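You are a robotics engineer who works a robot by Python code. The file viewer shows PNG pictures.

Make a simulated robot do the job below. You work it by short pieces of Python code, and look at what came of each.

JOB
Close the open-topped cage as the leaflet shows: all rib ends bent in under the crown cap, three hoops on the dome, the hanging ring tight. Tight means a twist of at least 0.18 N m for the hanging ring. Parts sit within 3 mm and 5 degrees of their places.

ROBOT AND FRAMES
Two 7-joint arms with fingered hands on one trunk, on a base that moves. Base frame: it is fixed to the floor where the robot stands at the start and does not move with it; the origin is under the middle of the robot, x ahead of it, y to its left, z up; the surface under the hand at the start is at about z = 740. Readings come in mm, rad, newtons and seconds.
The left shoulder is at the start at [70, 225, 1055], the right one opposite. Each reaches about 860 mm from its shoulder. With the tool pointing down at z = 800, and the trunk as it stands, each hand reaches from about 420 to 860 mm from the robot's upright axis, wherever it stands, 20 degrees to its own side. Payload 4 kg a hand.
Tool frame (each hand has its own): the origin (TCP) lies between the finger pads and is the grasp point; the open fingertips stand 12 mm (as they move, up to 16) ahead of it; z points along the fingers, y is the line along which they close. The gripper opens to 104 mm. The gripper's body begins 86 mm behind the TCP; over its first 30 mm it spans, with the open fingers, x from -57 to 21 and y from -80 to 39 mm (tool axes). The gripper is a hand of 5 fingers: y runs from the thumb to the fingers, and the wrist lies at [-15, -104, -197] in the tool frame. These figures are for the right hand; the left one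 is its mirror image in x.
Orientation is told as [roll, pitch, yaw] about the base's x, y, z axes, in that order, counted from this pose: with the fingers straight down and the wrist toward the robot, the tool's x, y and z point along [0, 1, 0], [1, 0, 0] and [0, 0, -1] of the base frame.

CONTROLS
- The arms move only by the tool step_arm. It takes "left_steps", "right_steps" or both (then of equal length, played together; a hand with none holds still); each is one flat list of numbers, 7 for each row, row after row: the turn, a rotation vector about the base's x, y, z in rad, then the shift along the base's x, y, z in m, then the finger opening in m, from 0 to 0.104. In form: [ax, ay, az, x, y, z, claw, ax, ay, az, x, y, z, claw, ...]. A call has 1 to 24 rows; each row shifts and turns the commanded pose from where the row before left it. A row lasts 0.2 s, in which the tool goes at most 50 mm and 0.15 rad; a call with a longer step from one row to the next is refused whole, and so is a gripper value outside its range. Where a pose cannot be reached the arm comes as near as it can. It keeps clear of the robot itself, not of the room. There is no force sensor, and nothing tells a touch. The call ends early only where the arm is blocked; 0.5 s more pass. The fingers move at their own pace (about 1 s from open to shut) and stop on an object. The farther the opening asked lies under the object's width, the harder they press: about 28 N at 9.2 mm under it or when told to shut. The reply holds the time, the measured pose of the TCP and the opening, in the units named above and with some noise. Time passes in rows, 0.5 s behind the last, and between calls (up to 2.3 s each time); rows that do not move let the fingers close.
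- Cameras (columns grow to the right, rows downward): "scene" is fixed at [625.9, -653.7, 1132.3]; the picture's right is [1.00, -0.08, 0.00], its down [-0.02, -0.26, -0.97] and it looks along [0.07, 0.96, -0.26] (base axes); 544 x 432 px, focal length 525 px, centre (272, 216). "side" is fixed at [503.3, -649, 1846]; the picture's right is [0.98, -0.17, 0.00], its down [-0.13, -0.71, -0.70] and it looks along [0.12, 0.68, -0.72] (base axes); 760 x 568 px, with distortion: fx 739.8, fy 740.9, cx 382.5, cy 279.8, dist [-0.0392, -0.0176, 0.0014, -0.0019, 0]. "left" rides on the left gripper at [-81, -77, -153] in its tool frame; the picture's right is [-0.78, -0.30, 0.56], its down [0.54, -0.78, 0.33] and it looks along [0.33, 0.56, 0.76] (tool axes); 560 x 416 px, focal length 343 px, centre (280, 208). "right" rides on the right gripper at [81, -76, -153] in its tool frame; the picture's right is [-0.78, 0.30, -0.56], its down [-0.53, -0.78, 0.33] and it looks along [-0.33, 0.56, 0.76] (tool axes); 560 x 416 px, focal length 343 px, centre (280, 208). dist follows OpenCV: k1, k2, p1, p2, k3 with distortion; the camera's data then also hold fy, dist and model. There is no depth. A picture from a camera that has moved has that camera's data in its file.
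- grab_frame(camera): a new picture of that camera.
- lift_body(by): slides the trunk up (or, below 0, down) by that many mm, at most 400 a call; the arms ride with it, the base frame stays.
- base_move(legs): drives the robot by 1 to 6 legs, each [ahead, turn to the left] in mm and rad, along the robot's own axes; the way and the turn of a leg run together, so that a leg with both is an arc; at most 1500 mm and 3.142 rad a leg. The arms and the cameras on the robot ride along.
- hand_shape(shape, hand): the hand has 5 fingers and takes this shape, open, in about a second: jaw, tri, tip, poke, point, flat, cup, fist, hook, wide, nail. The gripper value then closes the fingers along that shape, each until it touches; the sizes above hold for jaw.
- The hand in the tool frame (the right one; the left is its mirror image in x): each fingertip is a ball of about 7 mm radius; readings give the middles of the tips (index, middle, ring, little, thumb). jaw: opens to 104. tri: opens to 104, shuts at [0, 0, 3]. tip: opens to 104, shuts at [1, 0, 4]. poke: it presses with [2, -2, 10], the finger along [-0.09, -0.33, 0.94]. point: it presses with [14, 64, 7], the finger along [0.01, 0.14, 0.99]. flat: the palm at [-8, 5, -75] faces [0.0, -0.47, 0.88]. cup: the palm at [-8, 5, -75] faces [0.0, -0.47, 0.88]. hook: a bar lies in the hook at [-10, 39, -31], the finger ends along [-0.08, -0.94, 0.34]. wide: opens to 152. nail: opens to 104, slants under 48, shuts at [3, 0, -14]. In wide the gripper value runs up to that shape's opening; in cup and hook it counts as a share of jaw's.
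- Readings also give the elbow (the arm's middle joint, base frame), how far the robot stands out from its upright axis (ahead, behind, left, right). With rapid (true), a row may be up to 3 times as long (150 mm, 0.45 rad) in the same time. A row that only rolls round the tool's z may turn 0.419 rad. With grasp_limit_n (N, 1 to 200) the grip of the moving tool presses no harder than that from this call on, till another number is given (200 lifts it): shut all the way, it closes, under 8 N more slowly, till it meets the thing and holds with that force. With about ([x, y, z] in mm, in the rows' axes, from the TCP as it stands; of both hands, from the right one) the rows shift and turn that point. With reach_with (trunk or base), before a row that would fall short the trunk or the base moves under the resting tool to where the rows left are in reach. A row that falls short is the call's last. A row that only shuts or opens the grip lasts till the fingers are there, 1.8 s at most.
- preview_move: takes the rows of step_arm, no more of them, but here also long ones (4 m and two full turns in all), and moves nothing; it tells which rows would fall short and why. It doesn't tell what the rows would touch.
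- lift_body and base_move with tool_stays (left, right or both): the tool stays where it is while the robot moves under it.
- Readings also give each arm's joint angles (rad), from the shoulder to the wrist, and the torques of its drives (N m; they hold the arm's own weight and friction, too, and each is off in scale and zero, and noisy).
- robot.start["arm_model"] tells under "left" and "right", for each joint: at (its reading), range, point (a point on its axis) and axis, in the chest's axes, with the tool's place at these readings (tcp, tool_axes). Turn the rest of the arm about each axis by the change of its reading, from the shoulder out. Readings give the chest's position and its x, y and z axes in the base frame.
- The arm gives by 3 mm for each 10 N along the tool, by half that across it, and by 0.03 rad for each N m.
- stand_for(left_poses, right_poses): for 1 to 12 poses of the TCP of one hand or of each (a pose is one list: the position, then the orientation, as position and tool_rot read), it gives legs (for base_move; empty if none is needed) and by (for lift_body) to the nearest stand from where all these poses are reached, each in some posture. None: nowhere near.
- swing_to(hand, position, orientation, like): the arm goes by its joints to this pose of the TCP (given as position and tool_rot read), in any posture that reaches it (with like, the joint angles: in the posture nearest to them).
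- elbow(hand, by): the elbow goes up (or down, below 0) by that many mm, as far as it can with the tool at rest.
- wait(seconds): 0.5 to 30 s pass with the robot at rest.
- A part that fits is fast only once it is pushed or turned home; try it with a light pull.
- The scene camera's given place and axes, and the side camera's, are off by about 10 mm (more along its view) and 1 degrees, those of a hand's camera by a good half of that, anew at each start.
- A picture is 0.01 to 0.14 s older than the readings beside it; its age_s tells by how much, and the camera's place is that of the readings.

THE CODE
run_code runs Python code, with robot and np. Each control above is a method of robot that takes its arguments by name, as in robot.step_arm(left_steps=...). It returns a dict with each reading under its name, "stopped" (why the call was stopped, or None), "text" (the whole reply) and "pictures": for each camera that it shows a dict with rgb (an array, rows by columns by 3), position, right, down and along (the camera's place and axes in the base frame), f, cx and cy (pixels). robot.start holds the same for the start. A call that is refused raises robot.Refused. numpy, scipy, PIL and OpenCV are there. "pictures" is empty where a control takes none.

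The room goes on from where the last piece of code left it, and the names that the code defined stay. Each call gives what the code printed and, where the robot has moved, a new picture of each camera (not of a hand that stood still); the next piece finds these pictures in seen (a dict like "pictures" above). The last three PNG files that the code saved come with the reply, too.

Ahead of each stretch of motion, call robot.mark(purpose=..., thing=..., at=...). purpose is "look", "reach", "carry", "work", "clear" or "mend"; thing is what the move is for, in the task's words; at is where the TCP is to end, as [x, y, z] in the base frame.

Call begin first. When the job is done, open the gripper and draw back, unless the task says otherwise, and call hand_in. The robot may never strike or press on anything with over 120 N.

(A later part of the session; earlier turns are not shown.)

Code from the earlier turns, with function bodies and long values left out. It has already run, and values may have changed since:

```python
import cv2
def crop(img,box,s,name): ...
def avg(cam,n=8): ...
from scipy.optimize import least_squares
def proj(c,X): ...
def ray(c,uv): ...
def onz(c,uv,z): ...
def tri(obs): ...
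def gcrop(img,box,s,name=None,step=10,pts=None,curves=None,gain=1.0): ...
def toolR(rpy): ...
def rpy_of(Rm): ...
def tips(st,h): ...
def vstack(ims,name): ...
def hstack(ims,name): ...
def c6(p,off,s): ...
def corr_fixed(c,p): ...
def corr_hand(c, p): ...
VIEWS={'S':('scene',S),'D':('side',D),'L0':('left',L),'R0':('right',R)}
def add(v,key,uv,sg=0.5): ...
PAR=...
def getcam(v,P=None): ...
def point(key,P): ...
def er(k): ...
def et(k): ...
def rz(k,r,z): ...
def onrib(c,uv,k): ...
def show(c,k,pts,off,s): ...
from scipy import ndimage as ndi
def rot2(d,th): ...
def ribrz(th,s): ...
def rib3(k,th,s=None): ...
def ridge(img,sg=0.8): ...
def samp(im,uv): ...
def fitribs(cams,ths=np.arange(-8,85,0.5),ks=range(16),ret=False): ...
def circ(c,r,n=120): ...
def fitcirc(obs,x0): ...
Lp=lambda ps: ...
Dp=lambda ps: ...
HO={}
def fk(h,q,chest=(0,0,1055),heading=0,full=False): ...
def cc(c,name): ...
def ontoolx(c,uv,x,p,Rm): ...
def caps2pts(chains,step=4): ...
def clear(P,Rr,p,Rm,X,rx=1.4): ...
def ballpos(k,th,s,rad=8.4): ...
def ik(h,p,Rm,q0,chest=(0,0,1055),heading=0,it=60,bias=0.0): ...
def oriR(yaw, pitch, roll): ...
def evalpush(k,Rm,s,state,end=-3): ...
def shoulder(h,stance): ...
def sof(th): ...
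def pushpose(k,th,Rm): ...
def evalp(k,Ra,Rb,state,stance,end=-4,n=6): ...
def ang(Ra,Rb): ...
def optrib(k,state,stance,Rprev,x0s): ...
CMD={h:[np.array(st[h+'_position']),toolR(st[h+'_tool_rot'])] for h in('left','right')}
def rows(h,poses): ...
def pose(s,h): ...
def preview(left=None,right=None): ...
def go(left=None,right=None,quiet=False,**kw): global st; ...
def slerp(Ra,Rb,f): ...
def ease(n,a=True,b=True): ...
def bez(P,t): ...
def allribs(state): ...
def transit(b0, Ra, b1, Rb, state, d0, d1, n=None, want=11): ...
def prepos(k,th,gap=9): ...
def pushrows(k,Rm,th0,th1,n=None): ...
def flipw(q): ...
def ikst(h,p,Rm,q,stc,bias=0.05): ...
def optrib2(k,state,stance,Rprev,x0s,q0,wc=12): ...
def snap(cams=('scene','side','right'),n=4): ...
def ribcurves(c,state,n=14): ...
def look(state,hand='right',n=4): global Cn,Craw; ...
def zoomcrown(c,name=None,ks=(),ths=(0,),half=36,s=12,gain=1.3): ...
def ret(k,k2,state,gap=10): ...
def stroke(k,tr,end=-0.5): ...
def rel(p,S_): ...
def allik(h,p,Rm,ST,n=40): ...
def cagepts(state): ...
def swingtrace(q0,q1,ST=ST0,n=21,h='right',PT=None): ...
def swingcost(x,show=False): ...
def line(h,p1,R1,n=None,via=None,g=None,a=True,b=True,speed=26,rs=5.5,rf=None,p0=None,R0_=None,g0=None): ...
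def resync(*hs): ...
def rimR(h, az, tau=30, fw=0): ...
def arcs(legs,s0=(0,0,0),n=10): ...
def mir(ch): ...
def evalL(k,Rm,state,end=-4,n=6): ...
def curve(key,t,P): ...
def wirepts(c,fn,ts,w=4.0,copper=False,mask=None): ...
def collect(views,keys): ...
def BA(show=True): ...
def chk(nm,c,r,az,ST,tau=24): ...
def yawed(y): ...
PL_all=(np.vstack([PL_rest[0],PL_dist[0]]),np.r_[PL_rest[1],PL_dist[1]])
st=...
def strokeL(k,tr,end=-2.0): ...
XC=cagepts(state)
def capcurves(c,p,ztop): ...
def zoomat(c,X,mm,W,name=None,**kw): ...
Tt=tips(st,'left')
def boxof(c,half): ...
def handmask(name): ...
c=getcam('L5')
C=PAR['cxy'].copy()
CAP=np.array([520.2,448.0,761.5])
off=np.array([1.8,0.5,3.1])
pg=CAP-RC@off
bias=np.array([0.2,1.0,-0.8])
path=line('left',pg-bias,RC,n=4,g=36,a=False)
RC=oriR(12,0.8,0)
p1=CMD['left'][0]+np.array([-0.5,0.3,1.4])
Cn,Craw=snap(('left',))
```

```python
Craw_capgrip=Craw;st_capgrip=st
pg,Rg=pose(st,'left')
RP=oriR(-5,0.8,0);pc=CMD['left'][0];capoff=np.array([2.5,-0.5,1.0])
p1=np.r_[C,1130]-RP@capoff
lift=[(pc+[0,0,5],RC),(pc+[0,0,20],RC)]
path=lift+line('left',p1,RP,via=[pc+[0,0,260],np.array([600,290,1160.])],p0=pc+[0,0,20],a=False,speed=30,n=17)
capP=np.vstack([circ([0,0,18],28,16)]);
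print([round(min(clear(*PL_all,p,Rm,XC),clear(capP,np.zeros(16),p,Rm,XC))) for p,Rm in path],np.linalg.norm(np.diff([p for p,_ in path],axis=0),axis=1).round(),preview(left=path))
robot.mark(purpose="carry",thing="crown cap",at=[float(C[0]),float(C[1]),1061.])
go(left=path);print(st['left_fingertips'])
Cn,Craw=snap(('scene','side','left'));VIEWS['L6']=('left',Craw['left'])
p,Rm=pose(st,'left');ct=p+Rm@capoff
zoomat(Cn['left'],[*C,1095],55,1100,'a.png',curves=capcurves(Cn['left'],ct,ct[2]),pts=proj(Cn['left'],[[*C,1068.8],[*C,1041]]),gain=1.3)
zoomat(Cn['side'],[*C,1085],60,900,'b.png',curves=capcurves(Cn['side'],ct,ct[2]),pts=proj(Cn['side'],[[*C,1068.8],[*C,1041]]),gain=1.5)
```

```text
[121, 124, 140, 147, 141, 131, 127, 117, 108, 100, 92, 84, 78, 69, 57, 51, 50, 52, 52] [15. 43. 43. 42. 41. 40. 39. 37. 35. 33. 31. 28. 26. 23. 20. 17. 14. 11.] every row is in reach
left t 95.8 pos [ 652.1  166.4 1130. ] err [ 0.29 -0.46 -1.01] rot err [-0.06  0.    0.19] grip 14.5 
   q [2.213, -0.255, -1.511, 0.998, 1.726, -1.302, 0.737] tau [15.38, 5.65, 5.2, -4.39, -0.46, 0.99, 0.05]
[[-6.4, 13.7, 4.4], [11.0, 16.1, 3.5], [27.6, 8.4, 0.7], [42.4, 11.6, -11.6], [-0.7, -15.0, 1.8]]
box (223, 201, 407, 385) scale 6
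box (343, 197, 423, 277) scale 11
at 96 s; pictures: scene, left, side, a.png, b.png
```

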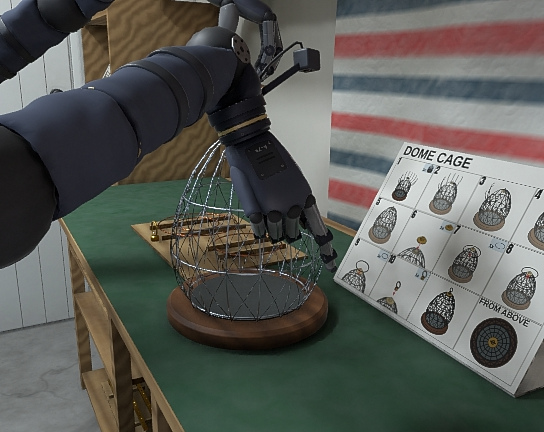

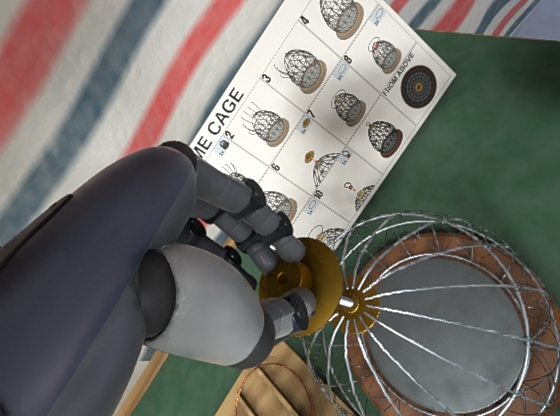

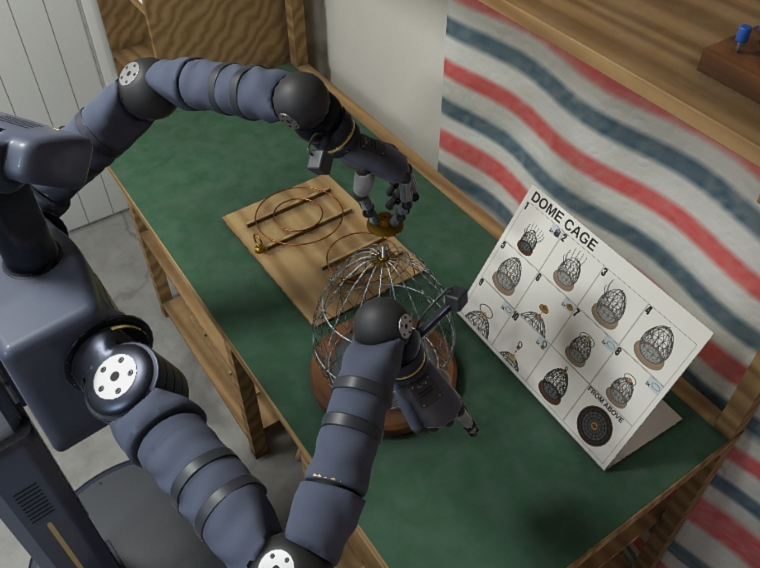

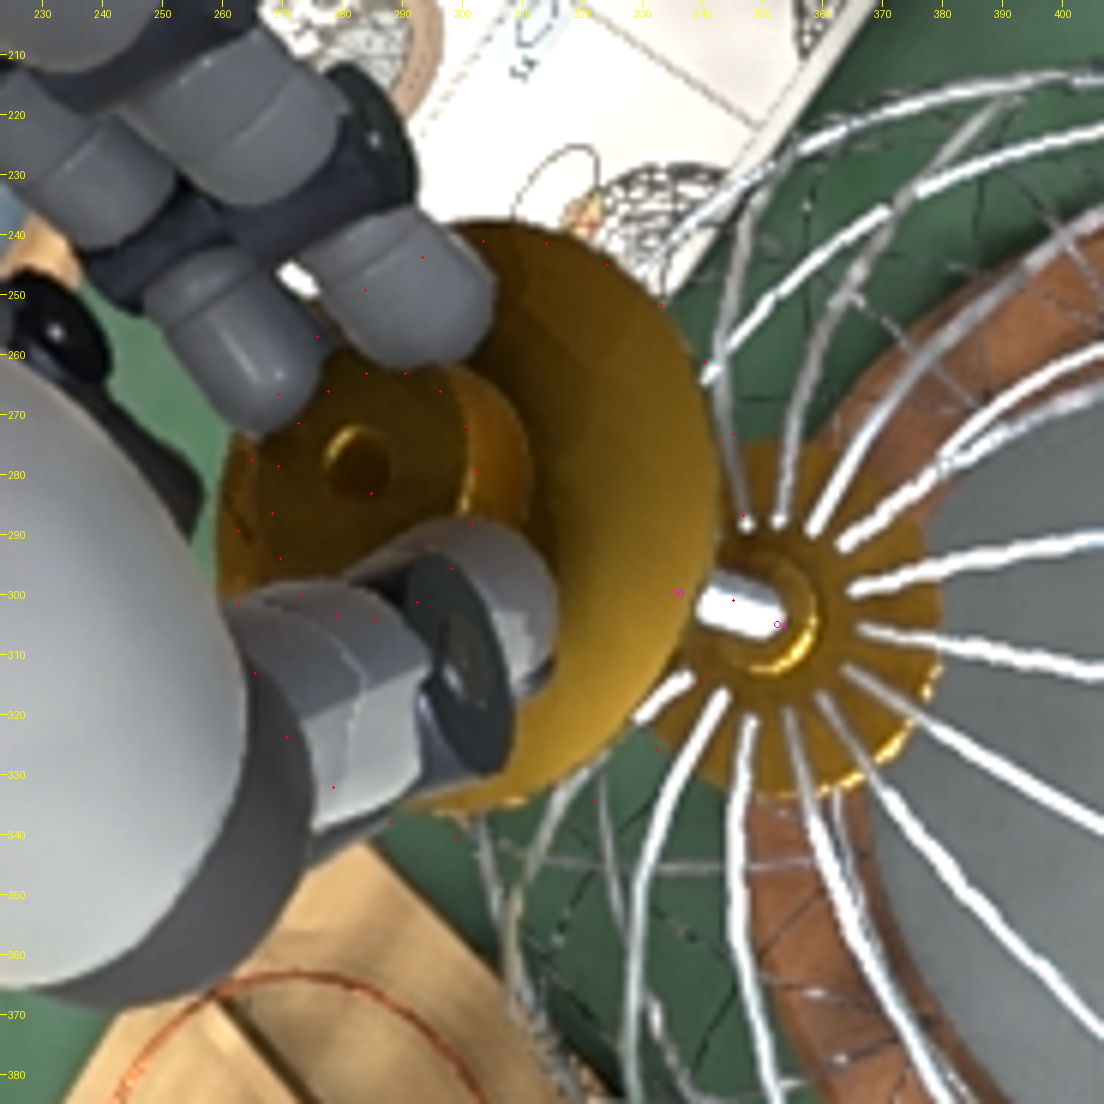

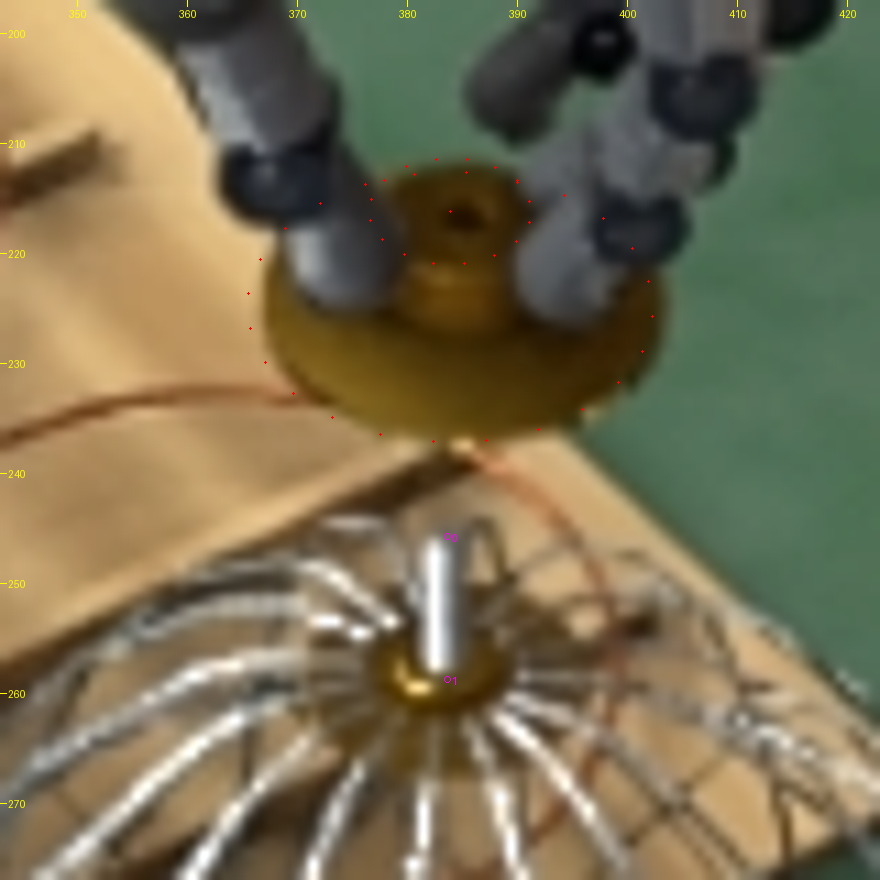

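```python
def circ_res(c,ctr,axis,r,uvs):
    a=np.cross(axis,[0,1,0]);a/=np.linalg.norm(a);b=np.cross(axis,a);t=np.linspace(0,2*np.pi,1440)
    pc_=proj(c,ctr+r*(np.outer(np.cos(t),a)+np.outer(np.sin(t),b)));cu=proj(c,ctr)[0];o=[]
    for uv in uvs:
        j=np.linalg.norm(pc_-uv,axis=1).argmin();tg=pc_[(j+1)%1440]-pc_[j-1];n=np.array([tg[1],-tg[0]])/np.linalg.norm(tg)
        if n@(pc_[j]-cu)<0:n=-n
        o.append((uv-pc_[j])@n)
    return np.array(o)
l6=lambda ps:np.array([c6(p,(223,201),6) for p in ps]);s11=lambda ps:np.array([c6(p,(343,197),11) for p in ps])
rimL=l6([(500,219),(590,242),(660,302),(705,390),(721,490),(712,590),(678,680),(610,757),(530,803),(440,815),(218,520),(222,580),(228,440)])
discL=l6([(780,439),(925,520),(943,600),(935,680),(900,750),(850,785),(780,799),(700,785),(655,745)])
rimD=s11([(265,310),(300,395),(370,428),(460,439),(560,428),(640,378),(667,310),(650,240)])
def fitcap(x):
    top=x[:3];ax=np.array([x[3],x[4],1]);ax/=np.linalg.norm(ax);rim=top-ax*x[5]
    cl=corr_hand(Cn['left'],np.r_[0,0,0,x[7:9],0]);cd=dict(Cn['side']);cd['cx']+=x[9];cd['cy']+=x[10]
    stud=np.r_[x[11:13]+C,1068.8];disc=np.r_[x[11:13]+C,1041]
    return np.r_[circ_res(cl,rim,ax,x[6],rimL)/.4,circ_res(cd,rim,ax,x[6],rimD)/.4,(proj(cl,top)[0]-l6([(358,463)])[0])/.3,(proj(cd,top)[0]-s11([(463,216)])[0])/.3,
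      circ_res(cl,disc,np.array([0,0,1.]),x[13],discL)/.4,(proj(cd,stud)[0]-s11([(446,540)])[0])/.3,(x[5]-16.8)/.7,(x[6]-28)/.3,x[7:9]/.0008,x[9:11]/.6,x[11:13]/1.0,(x[13]-21)/.3,x[3:5]/.04]
s=least_squares(fitcap,np.r_[ct,0,0,16.8,28,0,0,0,0,0,0,21],x_scale=[1,1,1,.02,.02,1,1,.002,.002,1,1,1,1,1],diff_step=None);x=s.x
sd=np.sqrt(np.diag(np.linalg.inv(s.jac.T@s.jac)));print(x.round(3),'\n',sd.round(3),np.sqrt(np.mean(s.fun**2)))
print('cap-stud',x[:2]-x[11:13]-C,'tilt deg',np.degrees(x[3:5]),'cap top in tool',(x[:3]-p)@Rm)
```

```text
[ 654.87  169.59 1128.39   -0.     -0.02   16.61   27.87   -0.      0.     -0.65    0.31    1.26    0.03   21.3 ] 
 [0.37 0.38 0.69 0.01 0.01 0.33 0.14 0.   0.   0.22 0.22 0.26 0.24 0.12] 1.153142343182871
cap-stud [2.06 0.17] tilt deg [-0.06 -1.04] cap top in tool [3.41 2.47 1.64]
at 96 s; pictures: none, as the robot has not moved
```

```python
capT=(x[:3]-p)@Rm;tgtxy=p[:2]+np.array([-2.06,-0.35]);dz_top=x[2]-p[2]
Rm_meas=Rm;err=p-CMD['left'][0]
p1=np.r_[tgtxy,1085-dz_top]-err
go(left=line('left',p1,RP,n=5));p,Rm=pose(st,'left');print('lateral',p[:2]-tgtxy,'top z',p[2]+dz_top,st['left_fingertips'])
Cn,Craw=snap(('side','left'));ct=p+Rm@capT
hstack([zoomat(Cn['left'],[*C,1075],40,700,None,curves=capcurves(Cn['left'],ct,ct[2]),gain=1.6),zoomat(Cn['side'],[*C,1065],45,700,None,curves=capcurves(Cn['side'],ct,ct[2]),pts=proj(Cn['side'],[[*C,1068.8],[*C,1041]]),gain=1.5)],'a.png')
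```

```text
left t 97.2 pos [ 651.8  166.9 1087.6] err [ 2.05  0.39 -0.02] rot err [-0.06  0.    0.24] grip 14.5 
   q [2.155, -0.218, -1.55, 1.133, 1.662, -1.243, 0.831] tau [16.41, 5.08, 6.1, -5.15, -0.4, 0.66, 0.0]
lateral [1.76 0.85] top z 1085.9875884969272 [[-6.4, 13.7, 4.4], [11.0, 16.1, 3.5], [27.6, 8.4, 0.7], [42.4, 11.6, -11.6], [-0.7, -15.0, 1.8]]
box (224, 211, 370, 357) scale 5
box (353, 217, 413, 277) scale 12
at 97 s; pictures: scene, left, side, a.png
```

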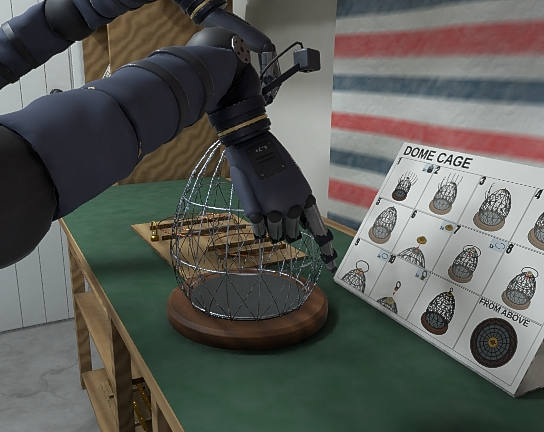

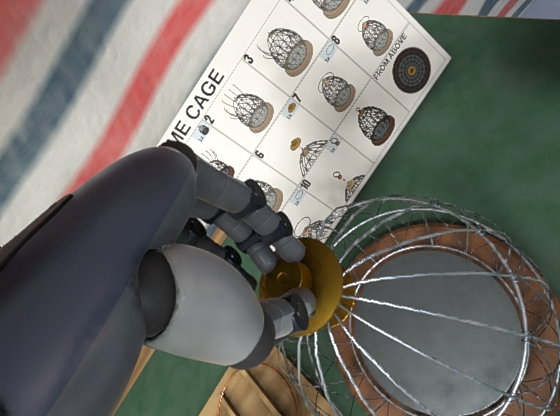

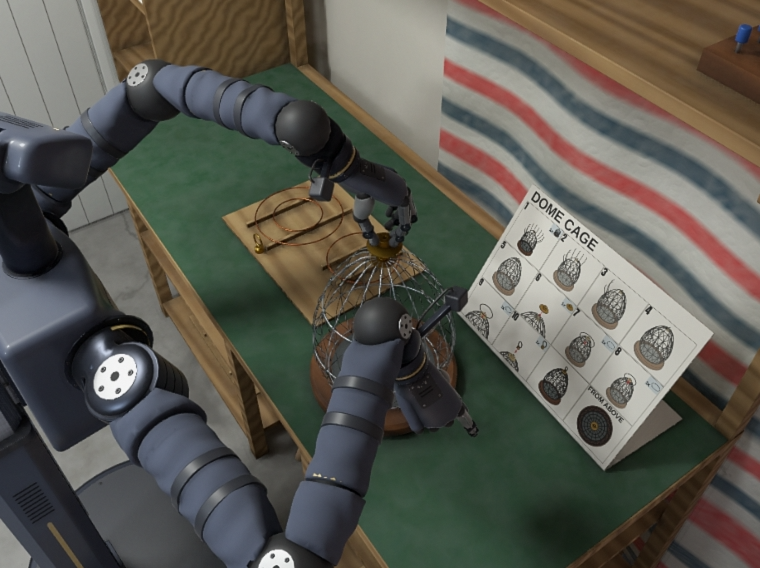

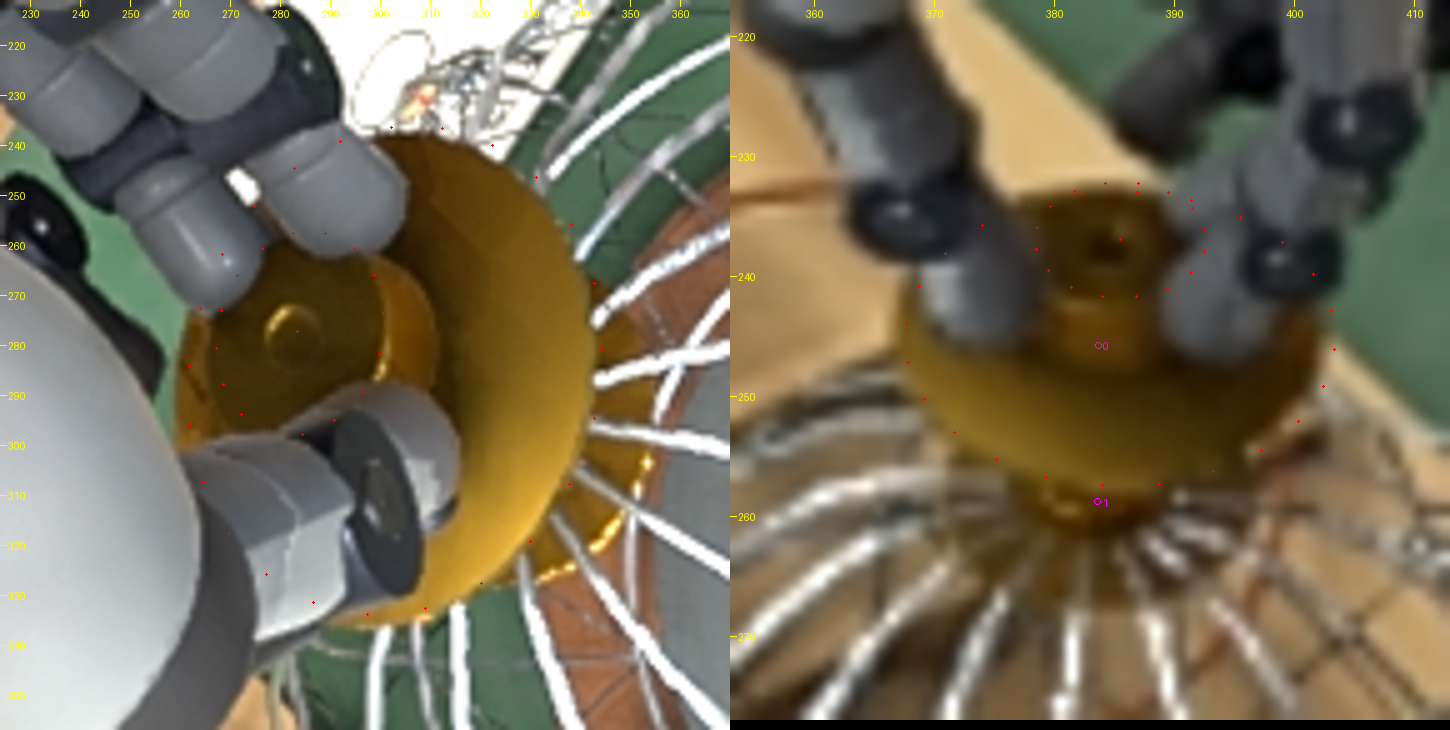

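```python
def capside(c,guess):
    # centre of the cap's rim in a fixed camera, from colour edges along the visible front arc
    img=c['rgb'].astype(float);rim=guess-[0,0,16.6];cu=proj(c,rim)[0];P_=proj(c,circ(rim,27.9,72));o=[]
    for u in P_:
        n=(u-cu)/np.linalg.norm(u-cu)
        if n[1]<-0.1:continue
        off=np.linspace(-3,3,31);pr=np.stack([samp(img[...,k],u+off[:,None]*n) for k in range(3)],1)
        f=pr[:,2]/(pr[:,0]+1);g=np.gradient(ndi.gaussian_filter1d(pr[:,2],1.5));j=g.argmax()
        if pr[:6,2].mean()<25 and 3<j<27:o.append(u+off[j]*n)
    o=np.array(o)
    s=least_squares(lambda x:circ_res(c,np.r_[x[:2],rim[2]],np.array([0,0,1.]),27.9,o),rim[:2],loss='soft_l1',f_scale=.3,diff_step=1e-4);return s.x,len(o)
print('side now',capside(Cn['side'],ct)[0]-C)
p1=CMD['left'][0]+np.array([-1.6,-0.6,-4.5])
go(left=[(CMD['left'][0]+[-1.6,-0.6,-2],RP),(p1,RP)]);p,Rm=pose(st,'left');print('lateral',p[:2]-tgtxy,'top z',p[2]+dz_top,st['left_fingertips'])
Cn,Craw=snap(('side','left'));ct=p+Rm@capT;print('side now',capside(Cn['side'],ct)[0]-C)
hstack([zoomat(Cn['left'],[*C,1075],40,700,None,curves=capcurves(Cn['left'],ct,ct[2]),gain=1.6),zoomat(Cn['side'],[*C,1065],45,700,None,curves=capcurves(Cn['side'],ct,ct[2]),pts=proj(Cn['side'],[[*C,1068.8],[*C,1041]]),gain=1.5)],'a.png')
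```

```text
side now [0.9  0.21]
left t 98.0 pos [ 649.3  165.8 1081.7] err [ 1.15 -0.11 -1.42] rot err [-0.06  0.    0.24] grip 14.5 
   q [2.15, -0.211, -1.553, 1.155, 1.655, -1.237, 0.848] tau [15.81, 4.48, 5.81, -5.2, -0.48, 0.86, 0.06]
lateral [-0.74 -0.25] top z 1080.0875884969273 [[-6.4, 13.7, 4.4], [11.0, 16.1, 3.5], [27.6, 8.4, 0.7], [42.4, 11.6, -11.6], [-0.7, -15.0, 1.8]]
side now [-1.33 -1.34]
box (215, 207, 363, 355) scale 5
box (353, 217, 413, 277) scale 12
at 98 s; pictures: scene, left, side, a.png
```

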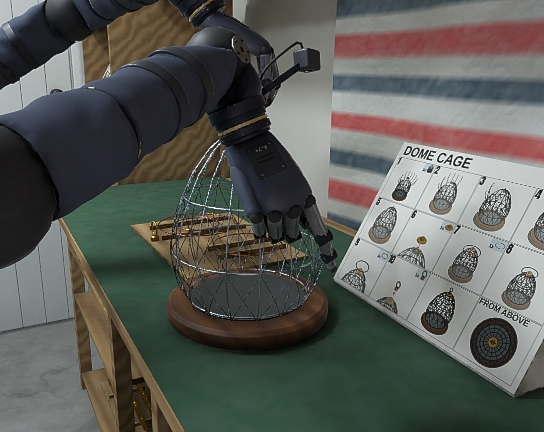

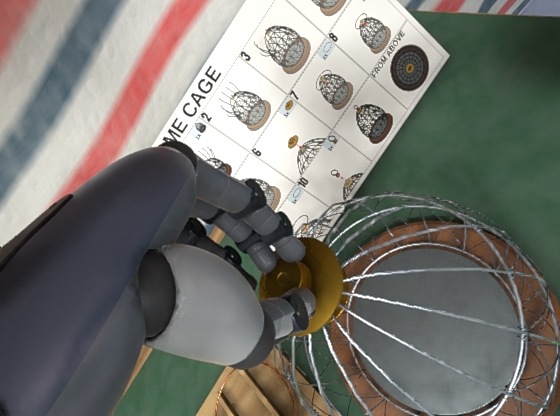

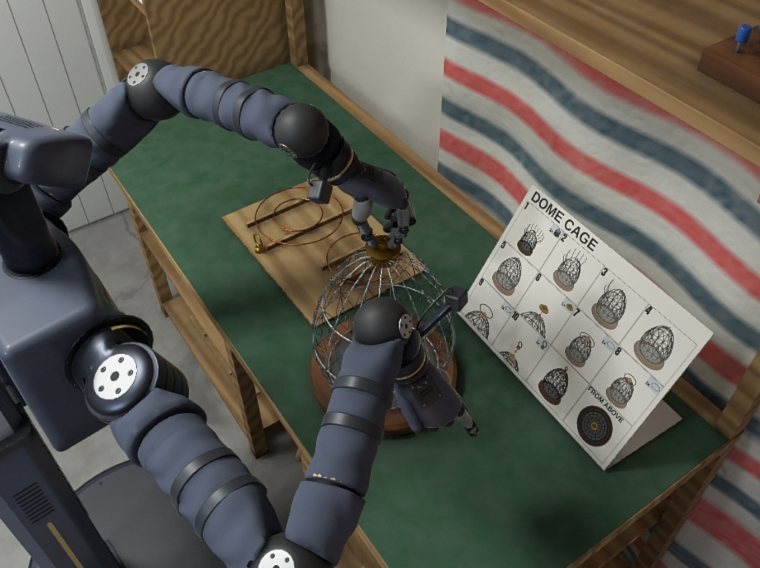

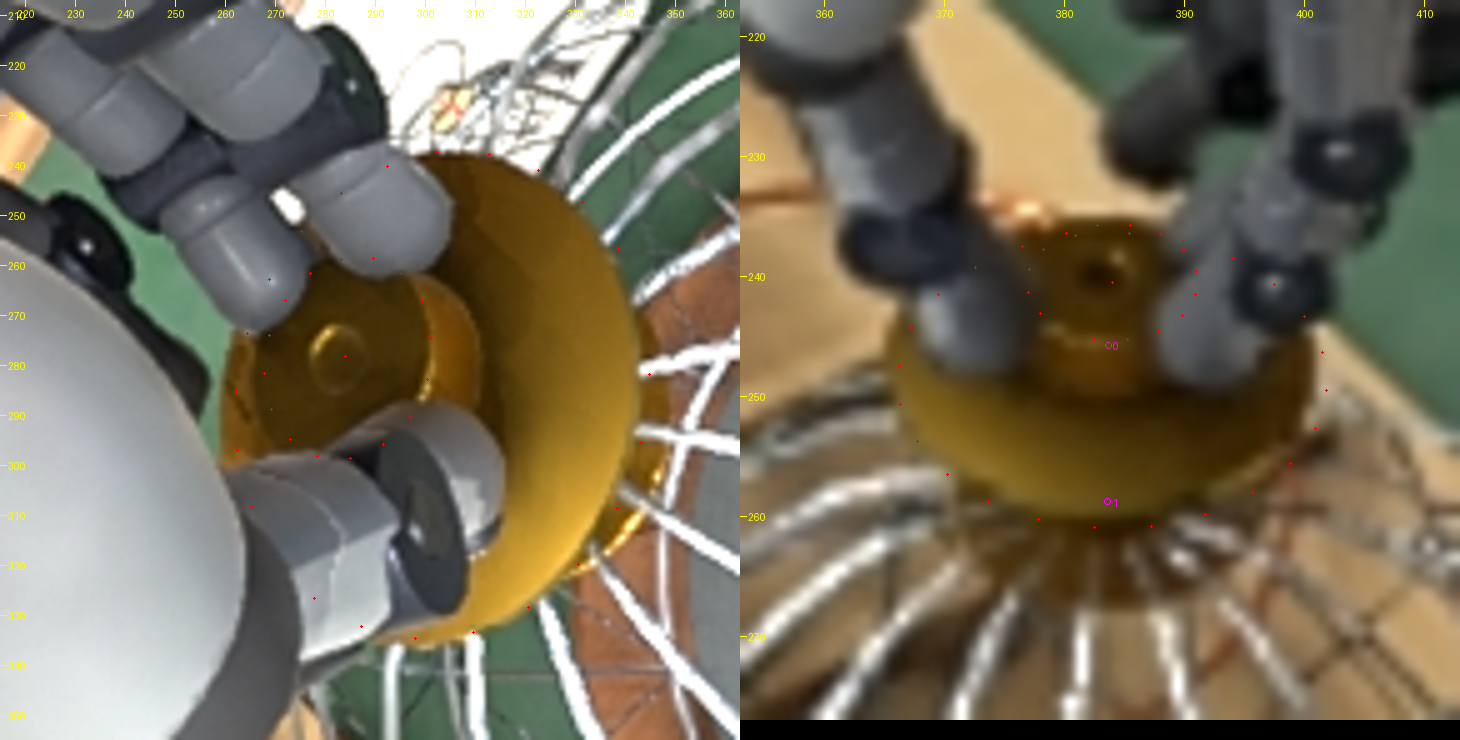

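```python
p0=CMD['left'][0]+np.array([0.6,0.2,0])
go(left=[(p0+[0,0,-d],RP) for d in(1.5,3.5,5.5,7.5,9)]);p,Rm=pose(st,'left');print('lateral',p[:2]-tgtxy,'top z',p[2]+dz_top,st['left_fingertips'])
Cn,Craw=snap(('side','left'));ct=p+Rm@capT
def capview():
    hstack([zoomat(Cn['left'],ct,40,700,None,curves=capcurves(Cn['left'],ct,ct[2]),pts=proj(Cn['left'],[[*C,1068.8]]),gain=1.6),zoomat(Cn['side'],[*C,1060],45,700,None,curves=capcurves(Cn['side'],ct,ct[2]),pts=proj(Cn['side'],[[*C,1068.8],[*C,1041]]),gain=1.5)],'a.png')
capview()
```

```text
left t 99.2 pos [ 648.9  164.5 1073.8] err [ 0.15 -1.61 -0.32] rot err [-0.06  0.    0.19] grip 15.2 
   q [2.14, -0.206, -1.562, 1.182, 1.639, -1.225, 0.869] tau [15.53, 5.0, 5.7, -4.17, -0.34, 0.39, 0.01]
lateral [-1.14 -1.55] top z 1072.1875884969272 [[-6.4, 13.7, 4.4], [11.0, 16.1, 3.5], [27.6, 8.4, 0.7], [42.4, 11.6, -11.6], [-0.7, -15.0, 1.8]]
box (209, 200, 359, 350) scale 5
box (353, 219, 413, 279) scale 12
at 99 s; pictures: scene, left, side, a.png
```

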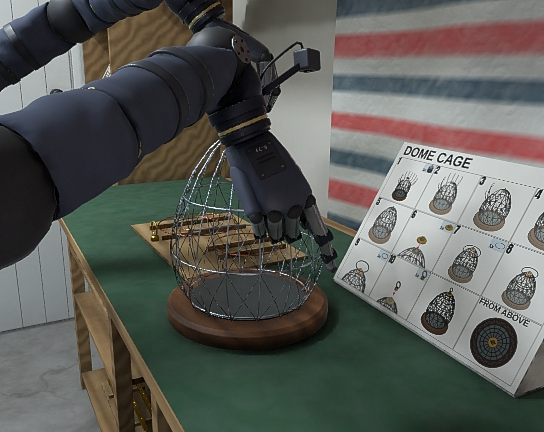

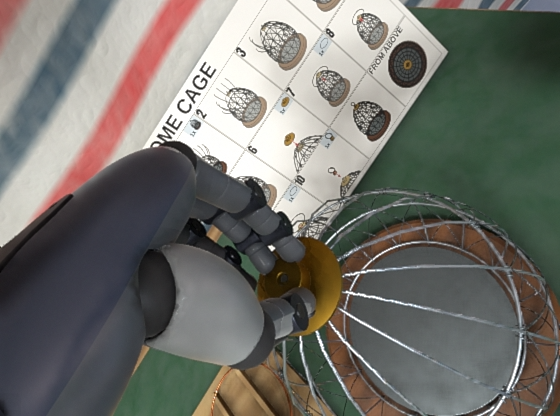

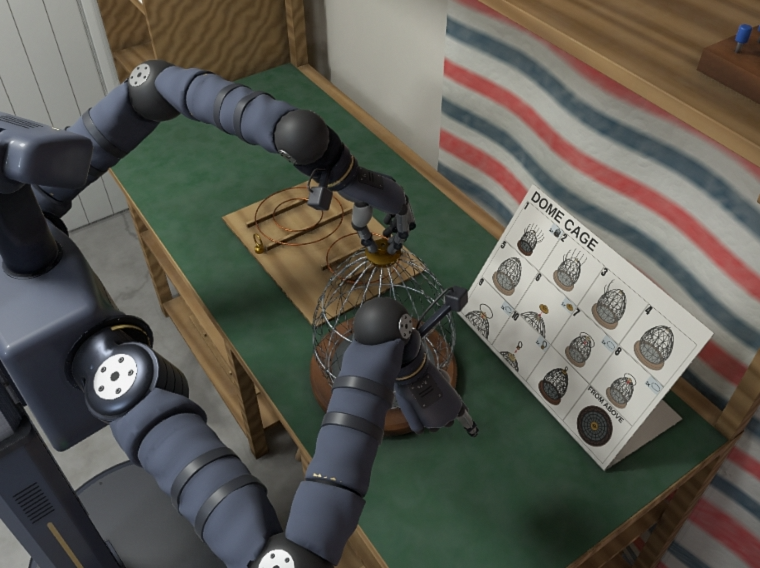

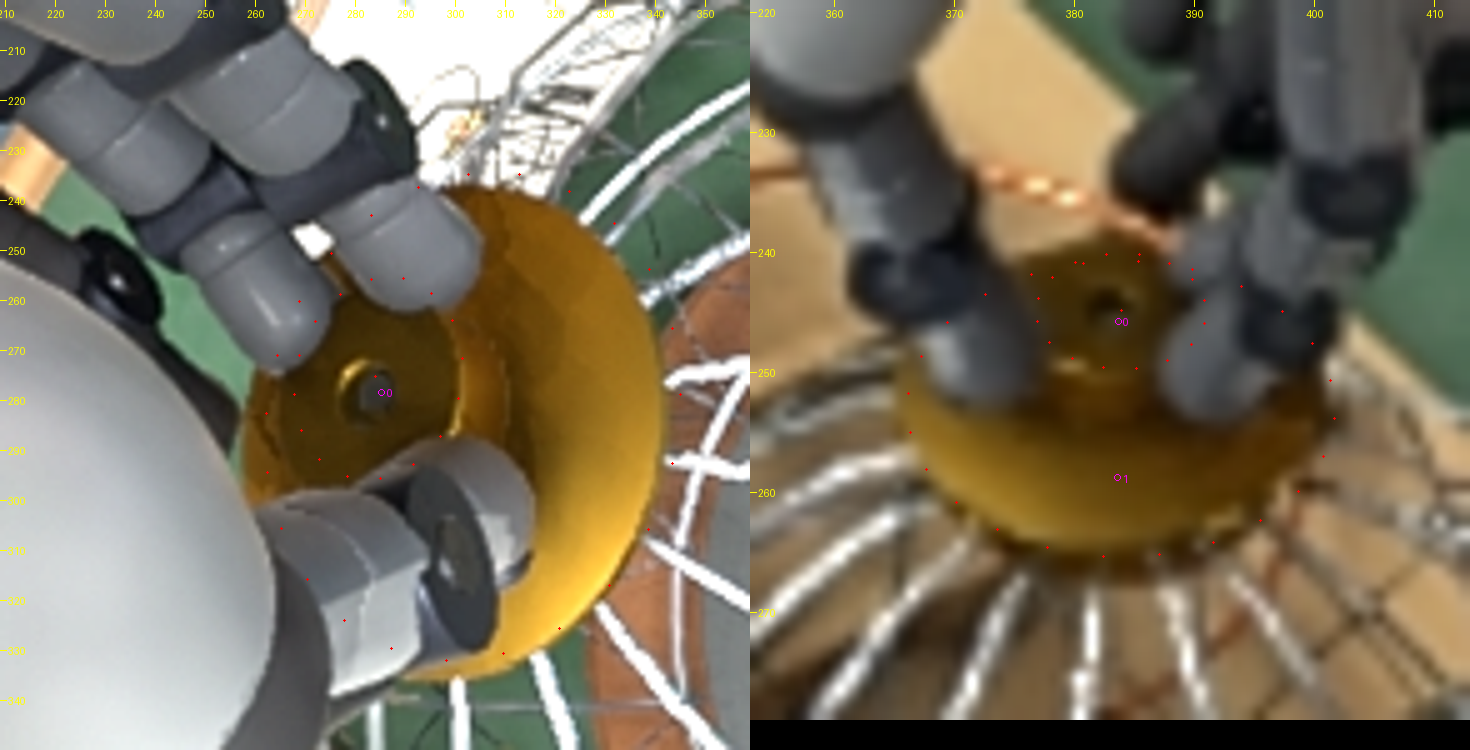

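```python
p0=CMD['left'][0]+np.array([0.4,0.5,0])
robot.mark(purpose="work",thing="crown cap, pressed home",at=[float(p0[0]),float(p0[1]),float(p0[2]-14)])
go(left=[(p0+[0,0,-d],RP) for d in(3,6.5,9.5,12,13.5)]);p,Rm=pose(st,'left');print('lateral',p[:2]-tgtxy,'top z',p[2]+dz_top,st['left_fingertips'])
Cn,Craw=snap(('side','left'));ct=p+Rm@capT;capview()
```

```text
left t 100.5 pos [ 649.7  165.6 1063.2] err [ 0.55 -1.01  2.58] rot err [-0.02 -0.23  0.36] grip 15.3 
   q [2.135, -0.199, -1.592, 1.208, 1.635, -1.194, 0.89] tau [13.38, 3.78, 3.7, -3.93, -0.3, -0.36, -0.09]
lateral [-0.34 -0.45] top z 1061.5875884969273 [[-6.4, 12.6, 3.7], [11.0, 16.1, 3.5], [27.6, 8.4, 0.7], [42.4, 11.6, -11.6], [-0.7, -15.0, 1.8]]
box (207, 202, 357, 352) scale 5
box (353, 219, 413, 279) scale 12
at 100 s; pictures: scene, left, side, a.png
```

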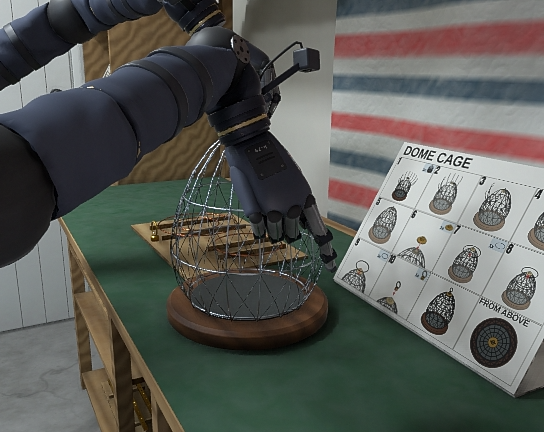

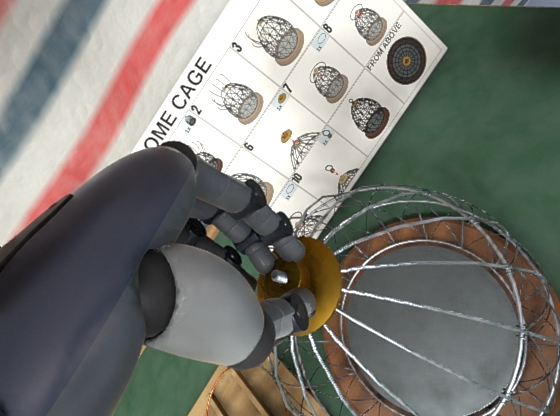

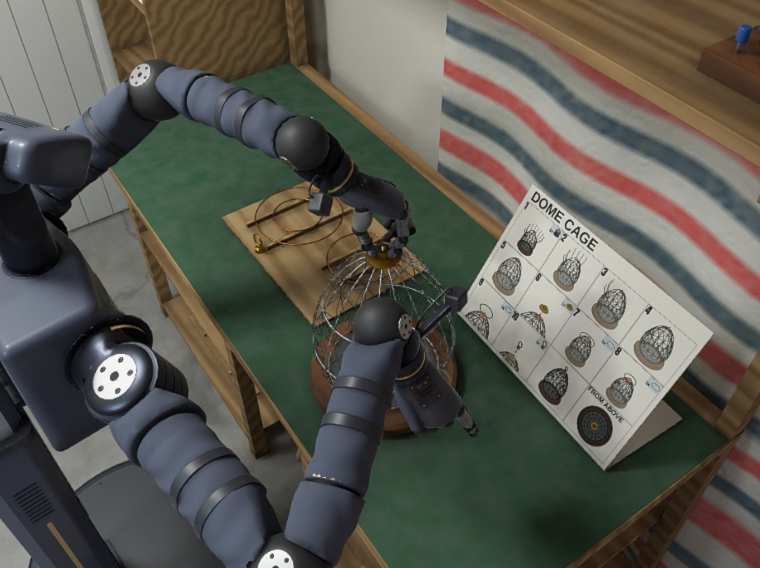

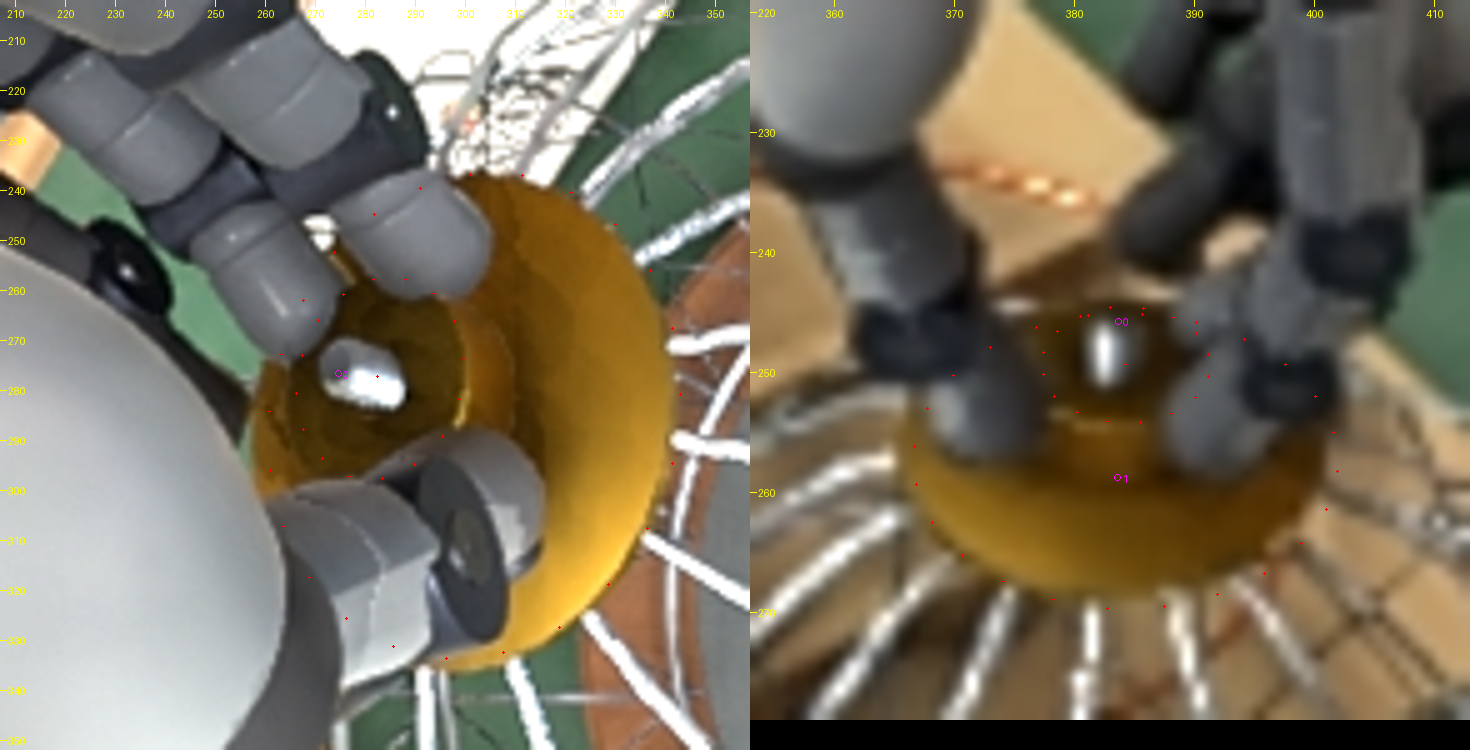

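```python
prev=Cn
p0=CMD['left'][0].copy()
go(left=[(p0+[0,0,-d],RP) for d in(2,4)]);p,Rm=pose(st,'left');print('top z',p[2]+dz_top,st['left_fingertips'])
Cn,Craw=snap(('side','left'));ct=p+Rm@capT;capview()
def shift_between(a,b,box):
    A=cv2.cvtColor(a[box[1]:box[3],box[0]:box[2]],cv2.COLOR_RGB2GRAY).astype(np.float32);B=cv2.cvtColor(b[box[1]:box[3],box[0]:box[2]],cv2.COLOR_RGB2GRAY).astype(np.float32)
    w=np.eye(2,3,dtype=np.float32)
    try: return cv2.findTransformECC(A,B,w,cv2.MOTION_TRANSLATION,(3,100,1e-5),None,1)[1][:,2]
    except Exception as e: return None
print('rim shift px',shift_between(prev['side']['rgb'],Cn['side']['rgb'],(368,262,398,271)))
print('rim',capside(prev['side'],np.r_[C,1062]),capside(Cn['side'],np.r_[C,1062]))
```

```text
left t 101.1 pos [ 648.9  165.1 1063. ] err [-0.25 -1.51  6.38] rot err [-0.14 -0.33  0.3 ] grip 16.0 
   q [2.133, -0.195, -1.592, 1.216, 1.63, -1.189, 0.897] tau [11.43, 3.2, 2.61, -1.49, 0.28, -1.26, -0.1]
top z 1061.3875884969273 [[-5.7, 13.9, 3.6], [11.3, 15.8, 3.2], [27.6, 8.4, 0.7], [42.4, 11.6, -11.6], [-0.7, -14.4, 2.1]]
box (205, 200, 357, 352) scale 5
box (353, 219, 413, 279) scale 12
rim shift px [0.03 0.04]
rim (array([650.42, 170.16]), 29) (array([650.28, 170.03]), 30)
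at 101 s; pictures: scene, side, a.png
```

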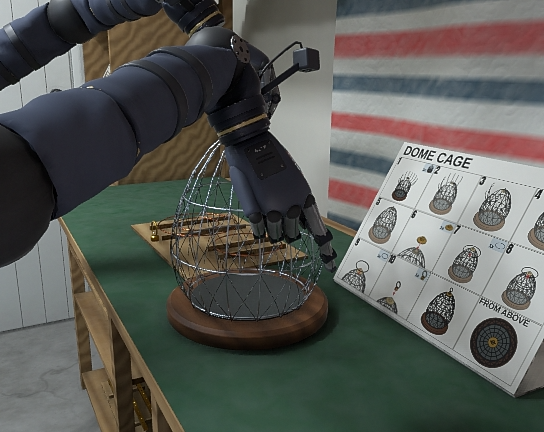

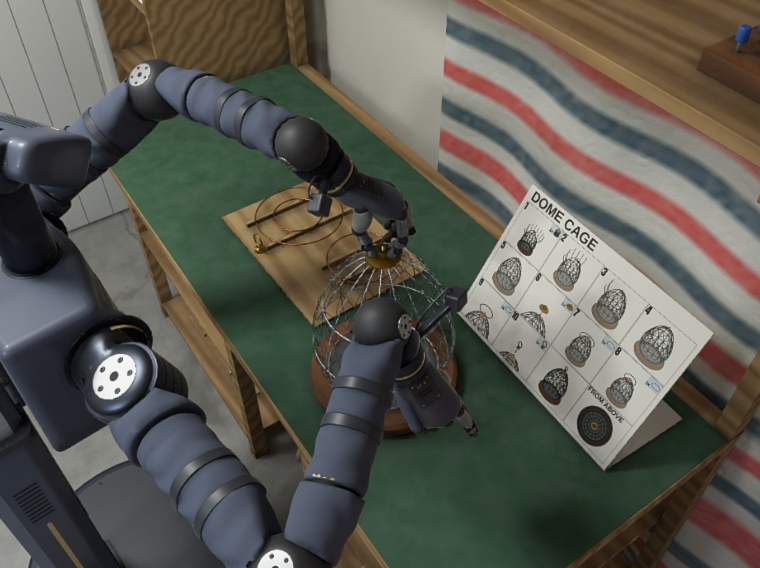

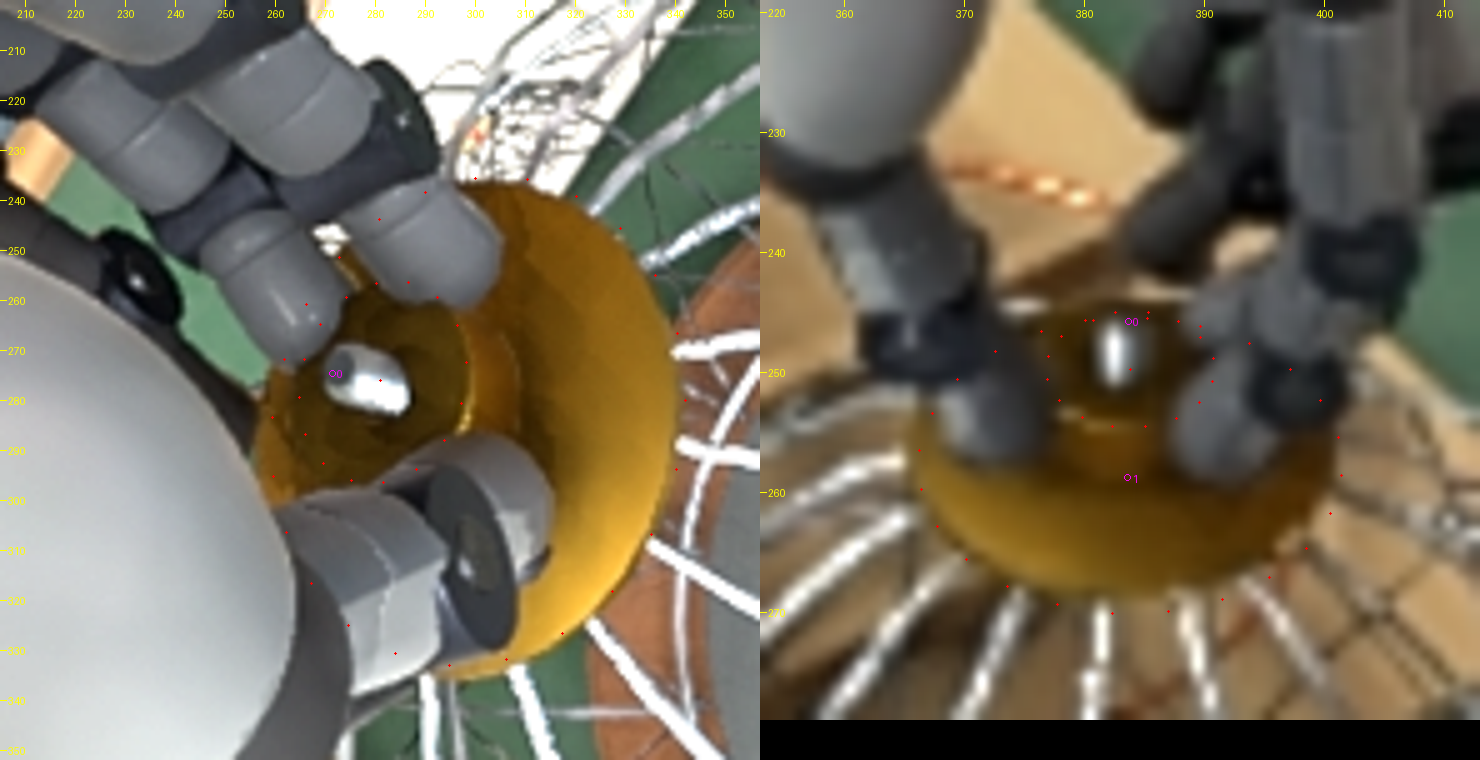

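```python
prev=Cn;p0=CMD['left'][0].copy()
go(left=[(p0+[0,0,d],RP) for d in(5,9.5)]);p,Rm=pose(st,'left');print('top z',p[2]+dz_top,st['left_fingertips'])
Cn,Craw=snap(('side','left'));ct=p+Rm@capT;capview()
print('rim shift px',shift_between(prev['side']['rgb'],Cn['side']['rgb'],(368,262,398,271)),capside(Cn['side'],np.r_[C,1062]))
```

```text
left t 101.8 pos [ 647.5  166.2 1065. ] err [-1.65 -0.41 -1.12] rot err [-0.05  0.06  0.19] grip 15.5 
   q [2.135, -0.199, -1.585, 1.206, 1.637, -1.203, 0.885] tau [16.32, 5.66, 5.79, -4.87, -0.52, 0.13, -0.03]
top z 1063.3875884969273 [[-5.7, 13.9, 3.6], [10.7, 16.0, 4.2], [27.6, 8.4, 0.7], [42.4, 11.6, -11.6], [-0.7, -14.4, 2.1]]
box (208, 203, 360, 355) scale 5
box (353, 219, 413, 279) scale 12
rim shift px [-0.02 -0.09] (array([650.74, 170.25]), 28)
at 102 s; pictures: scene, side, a.png
```

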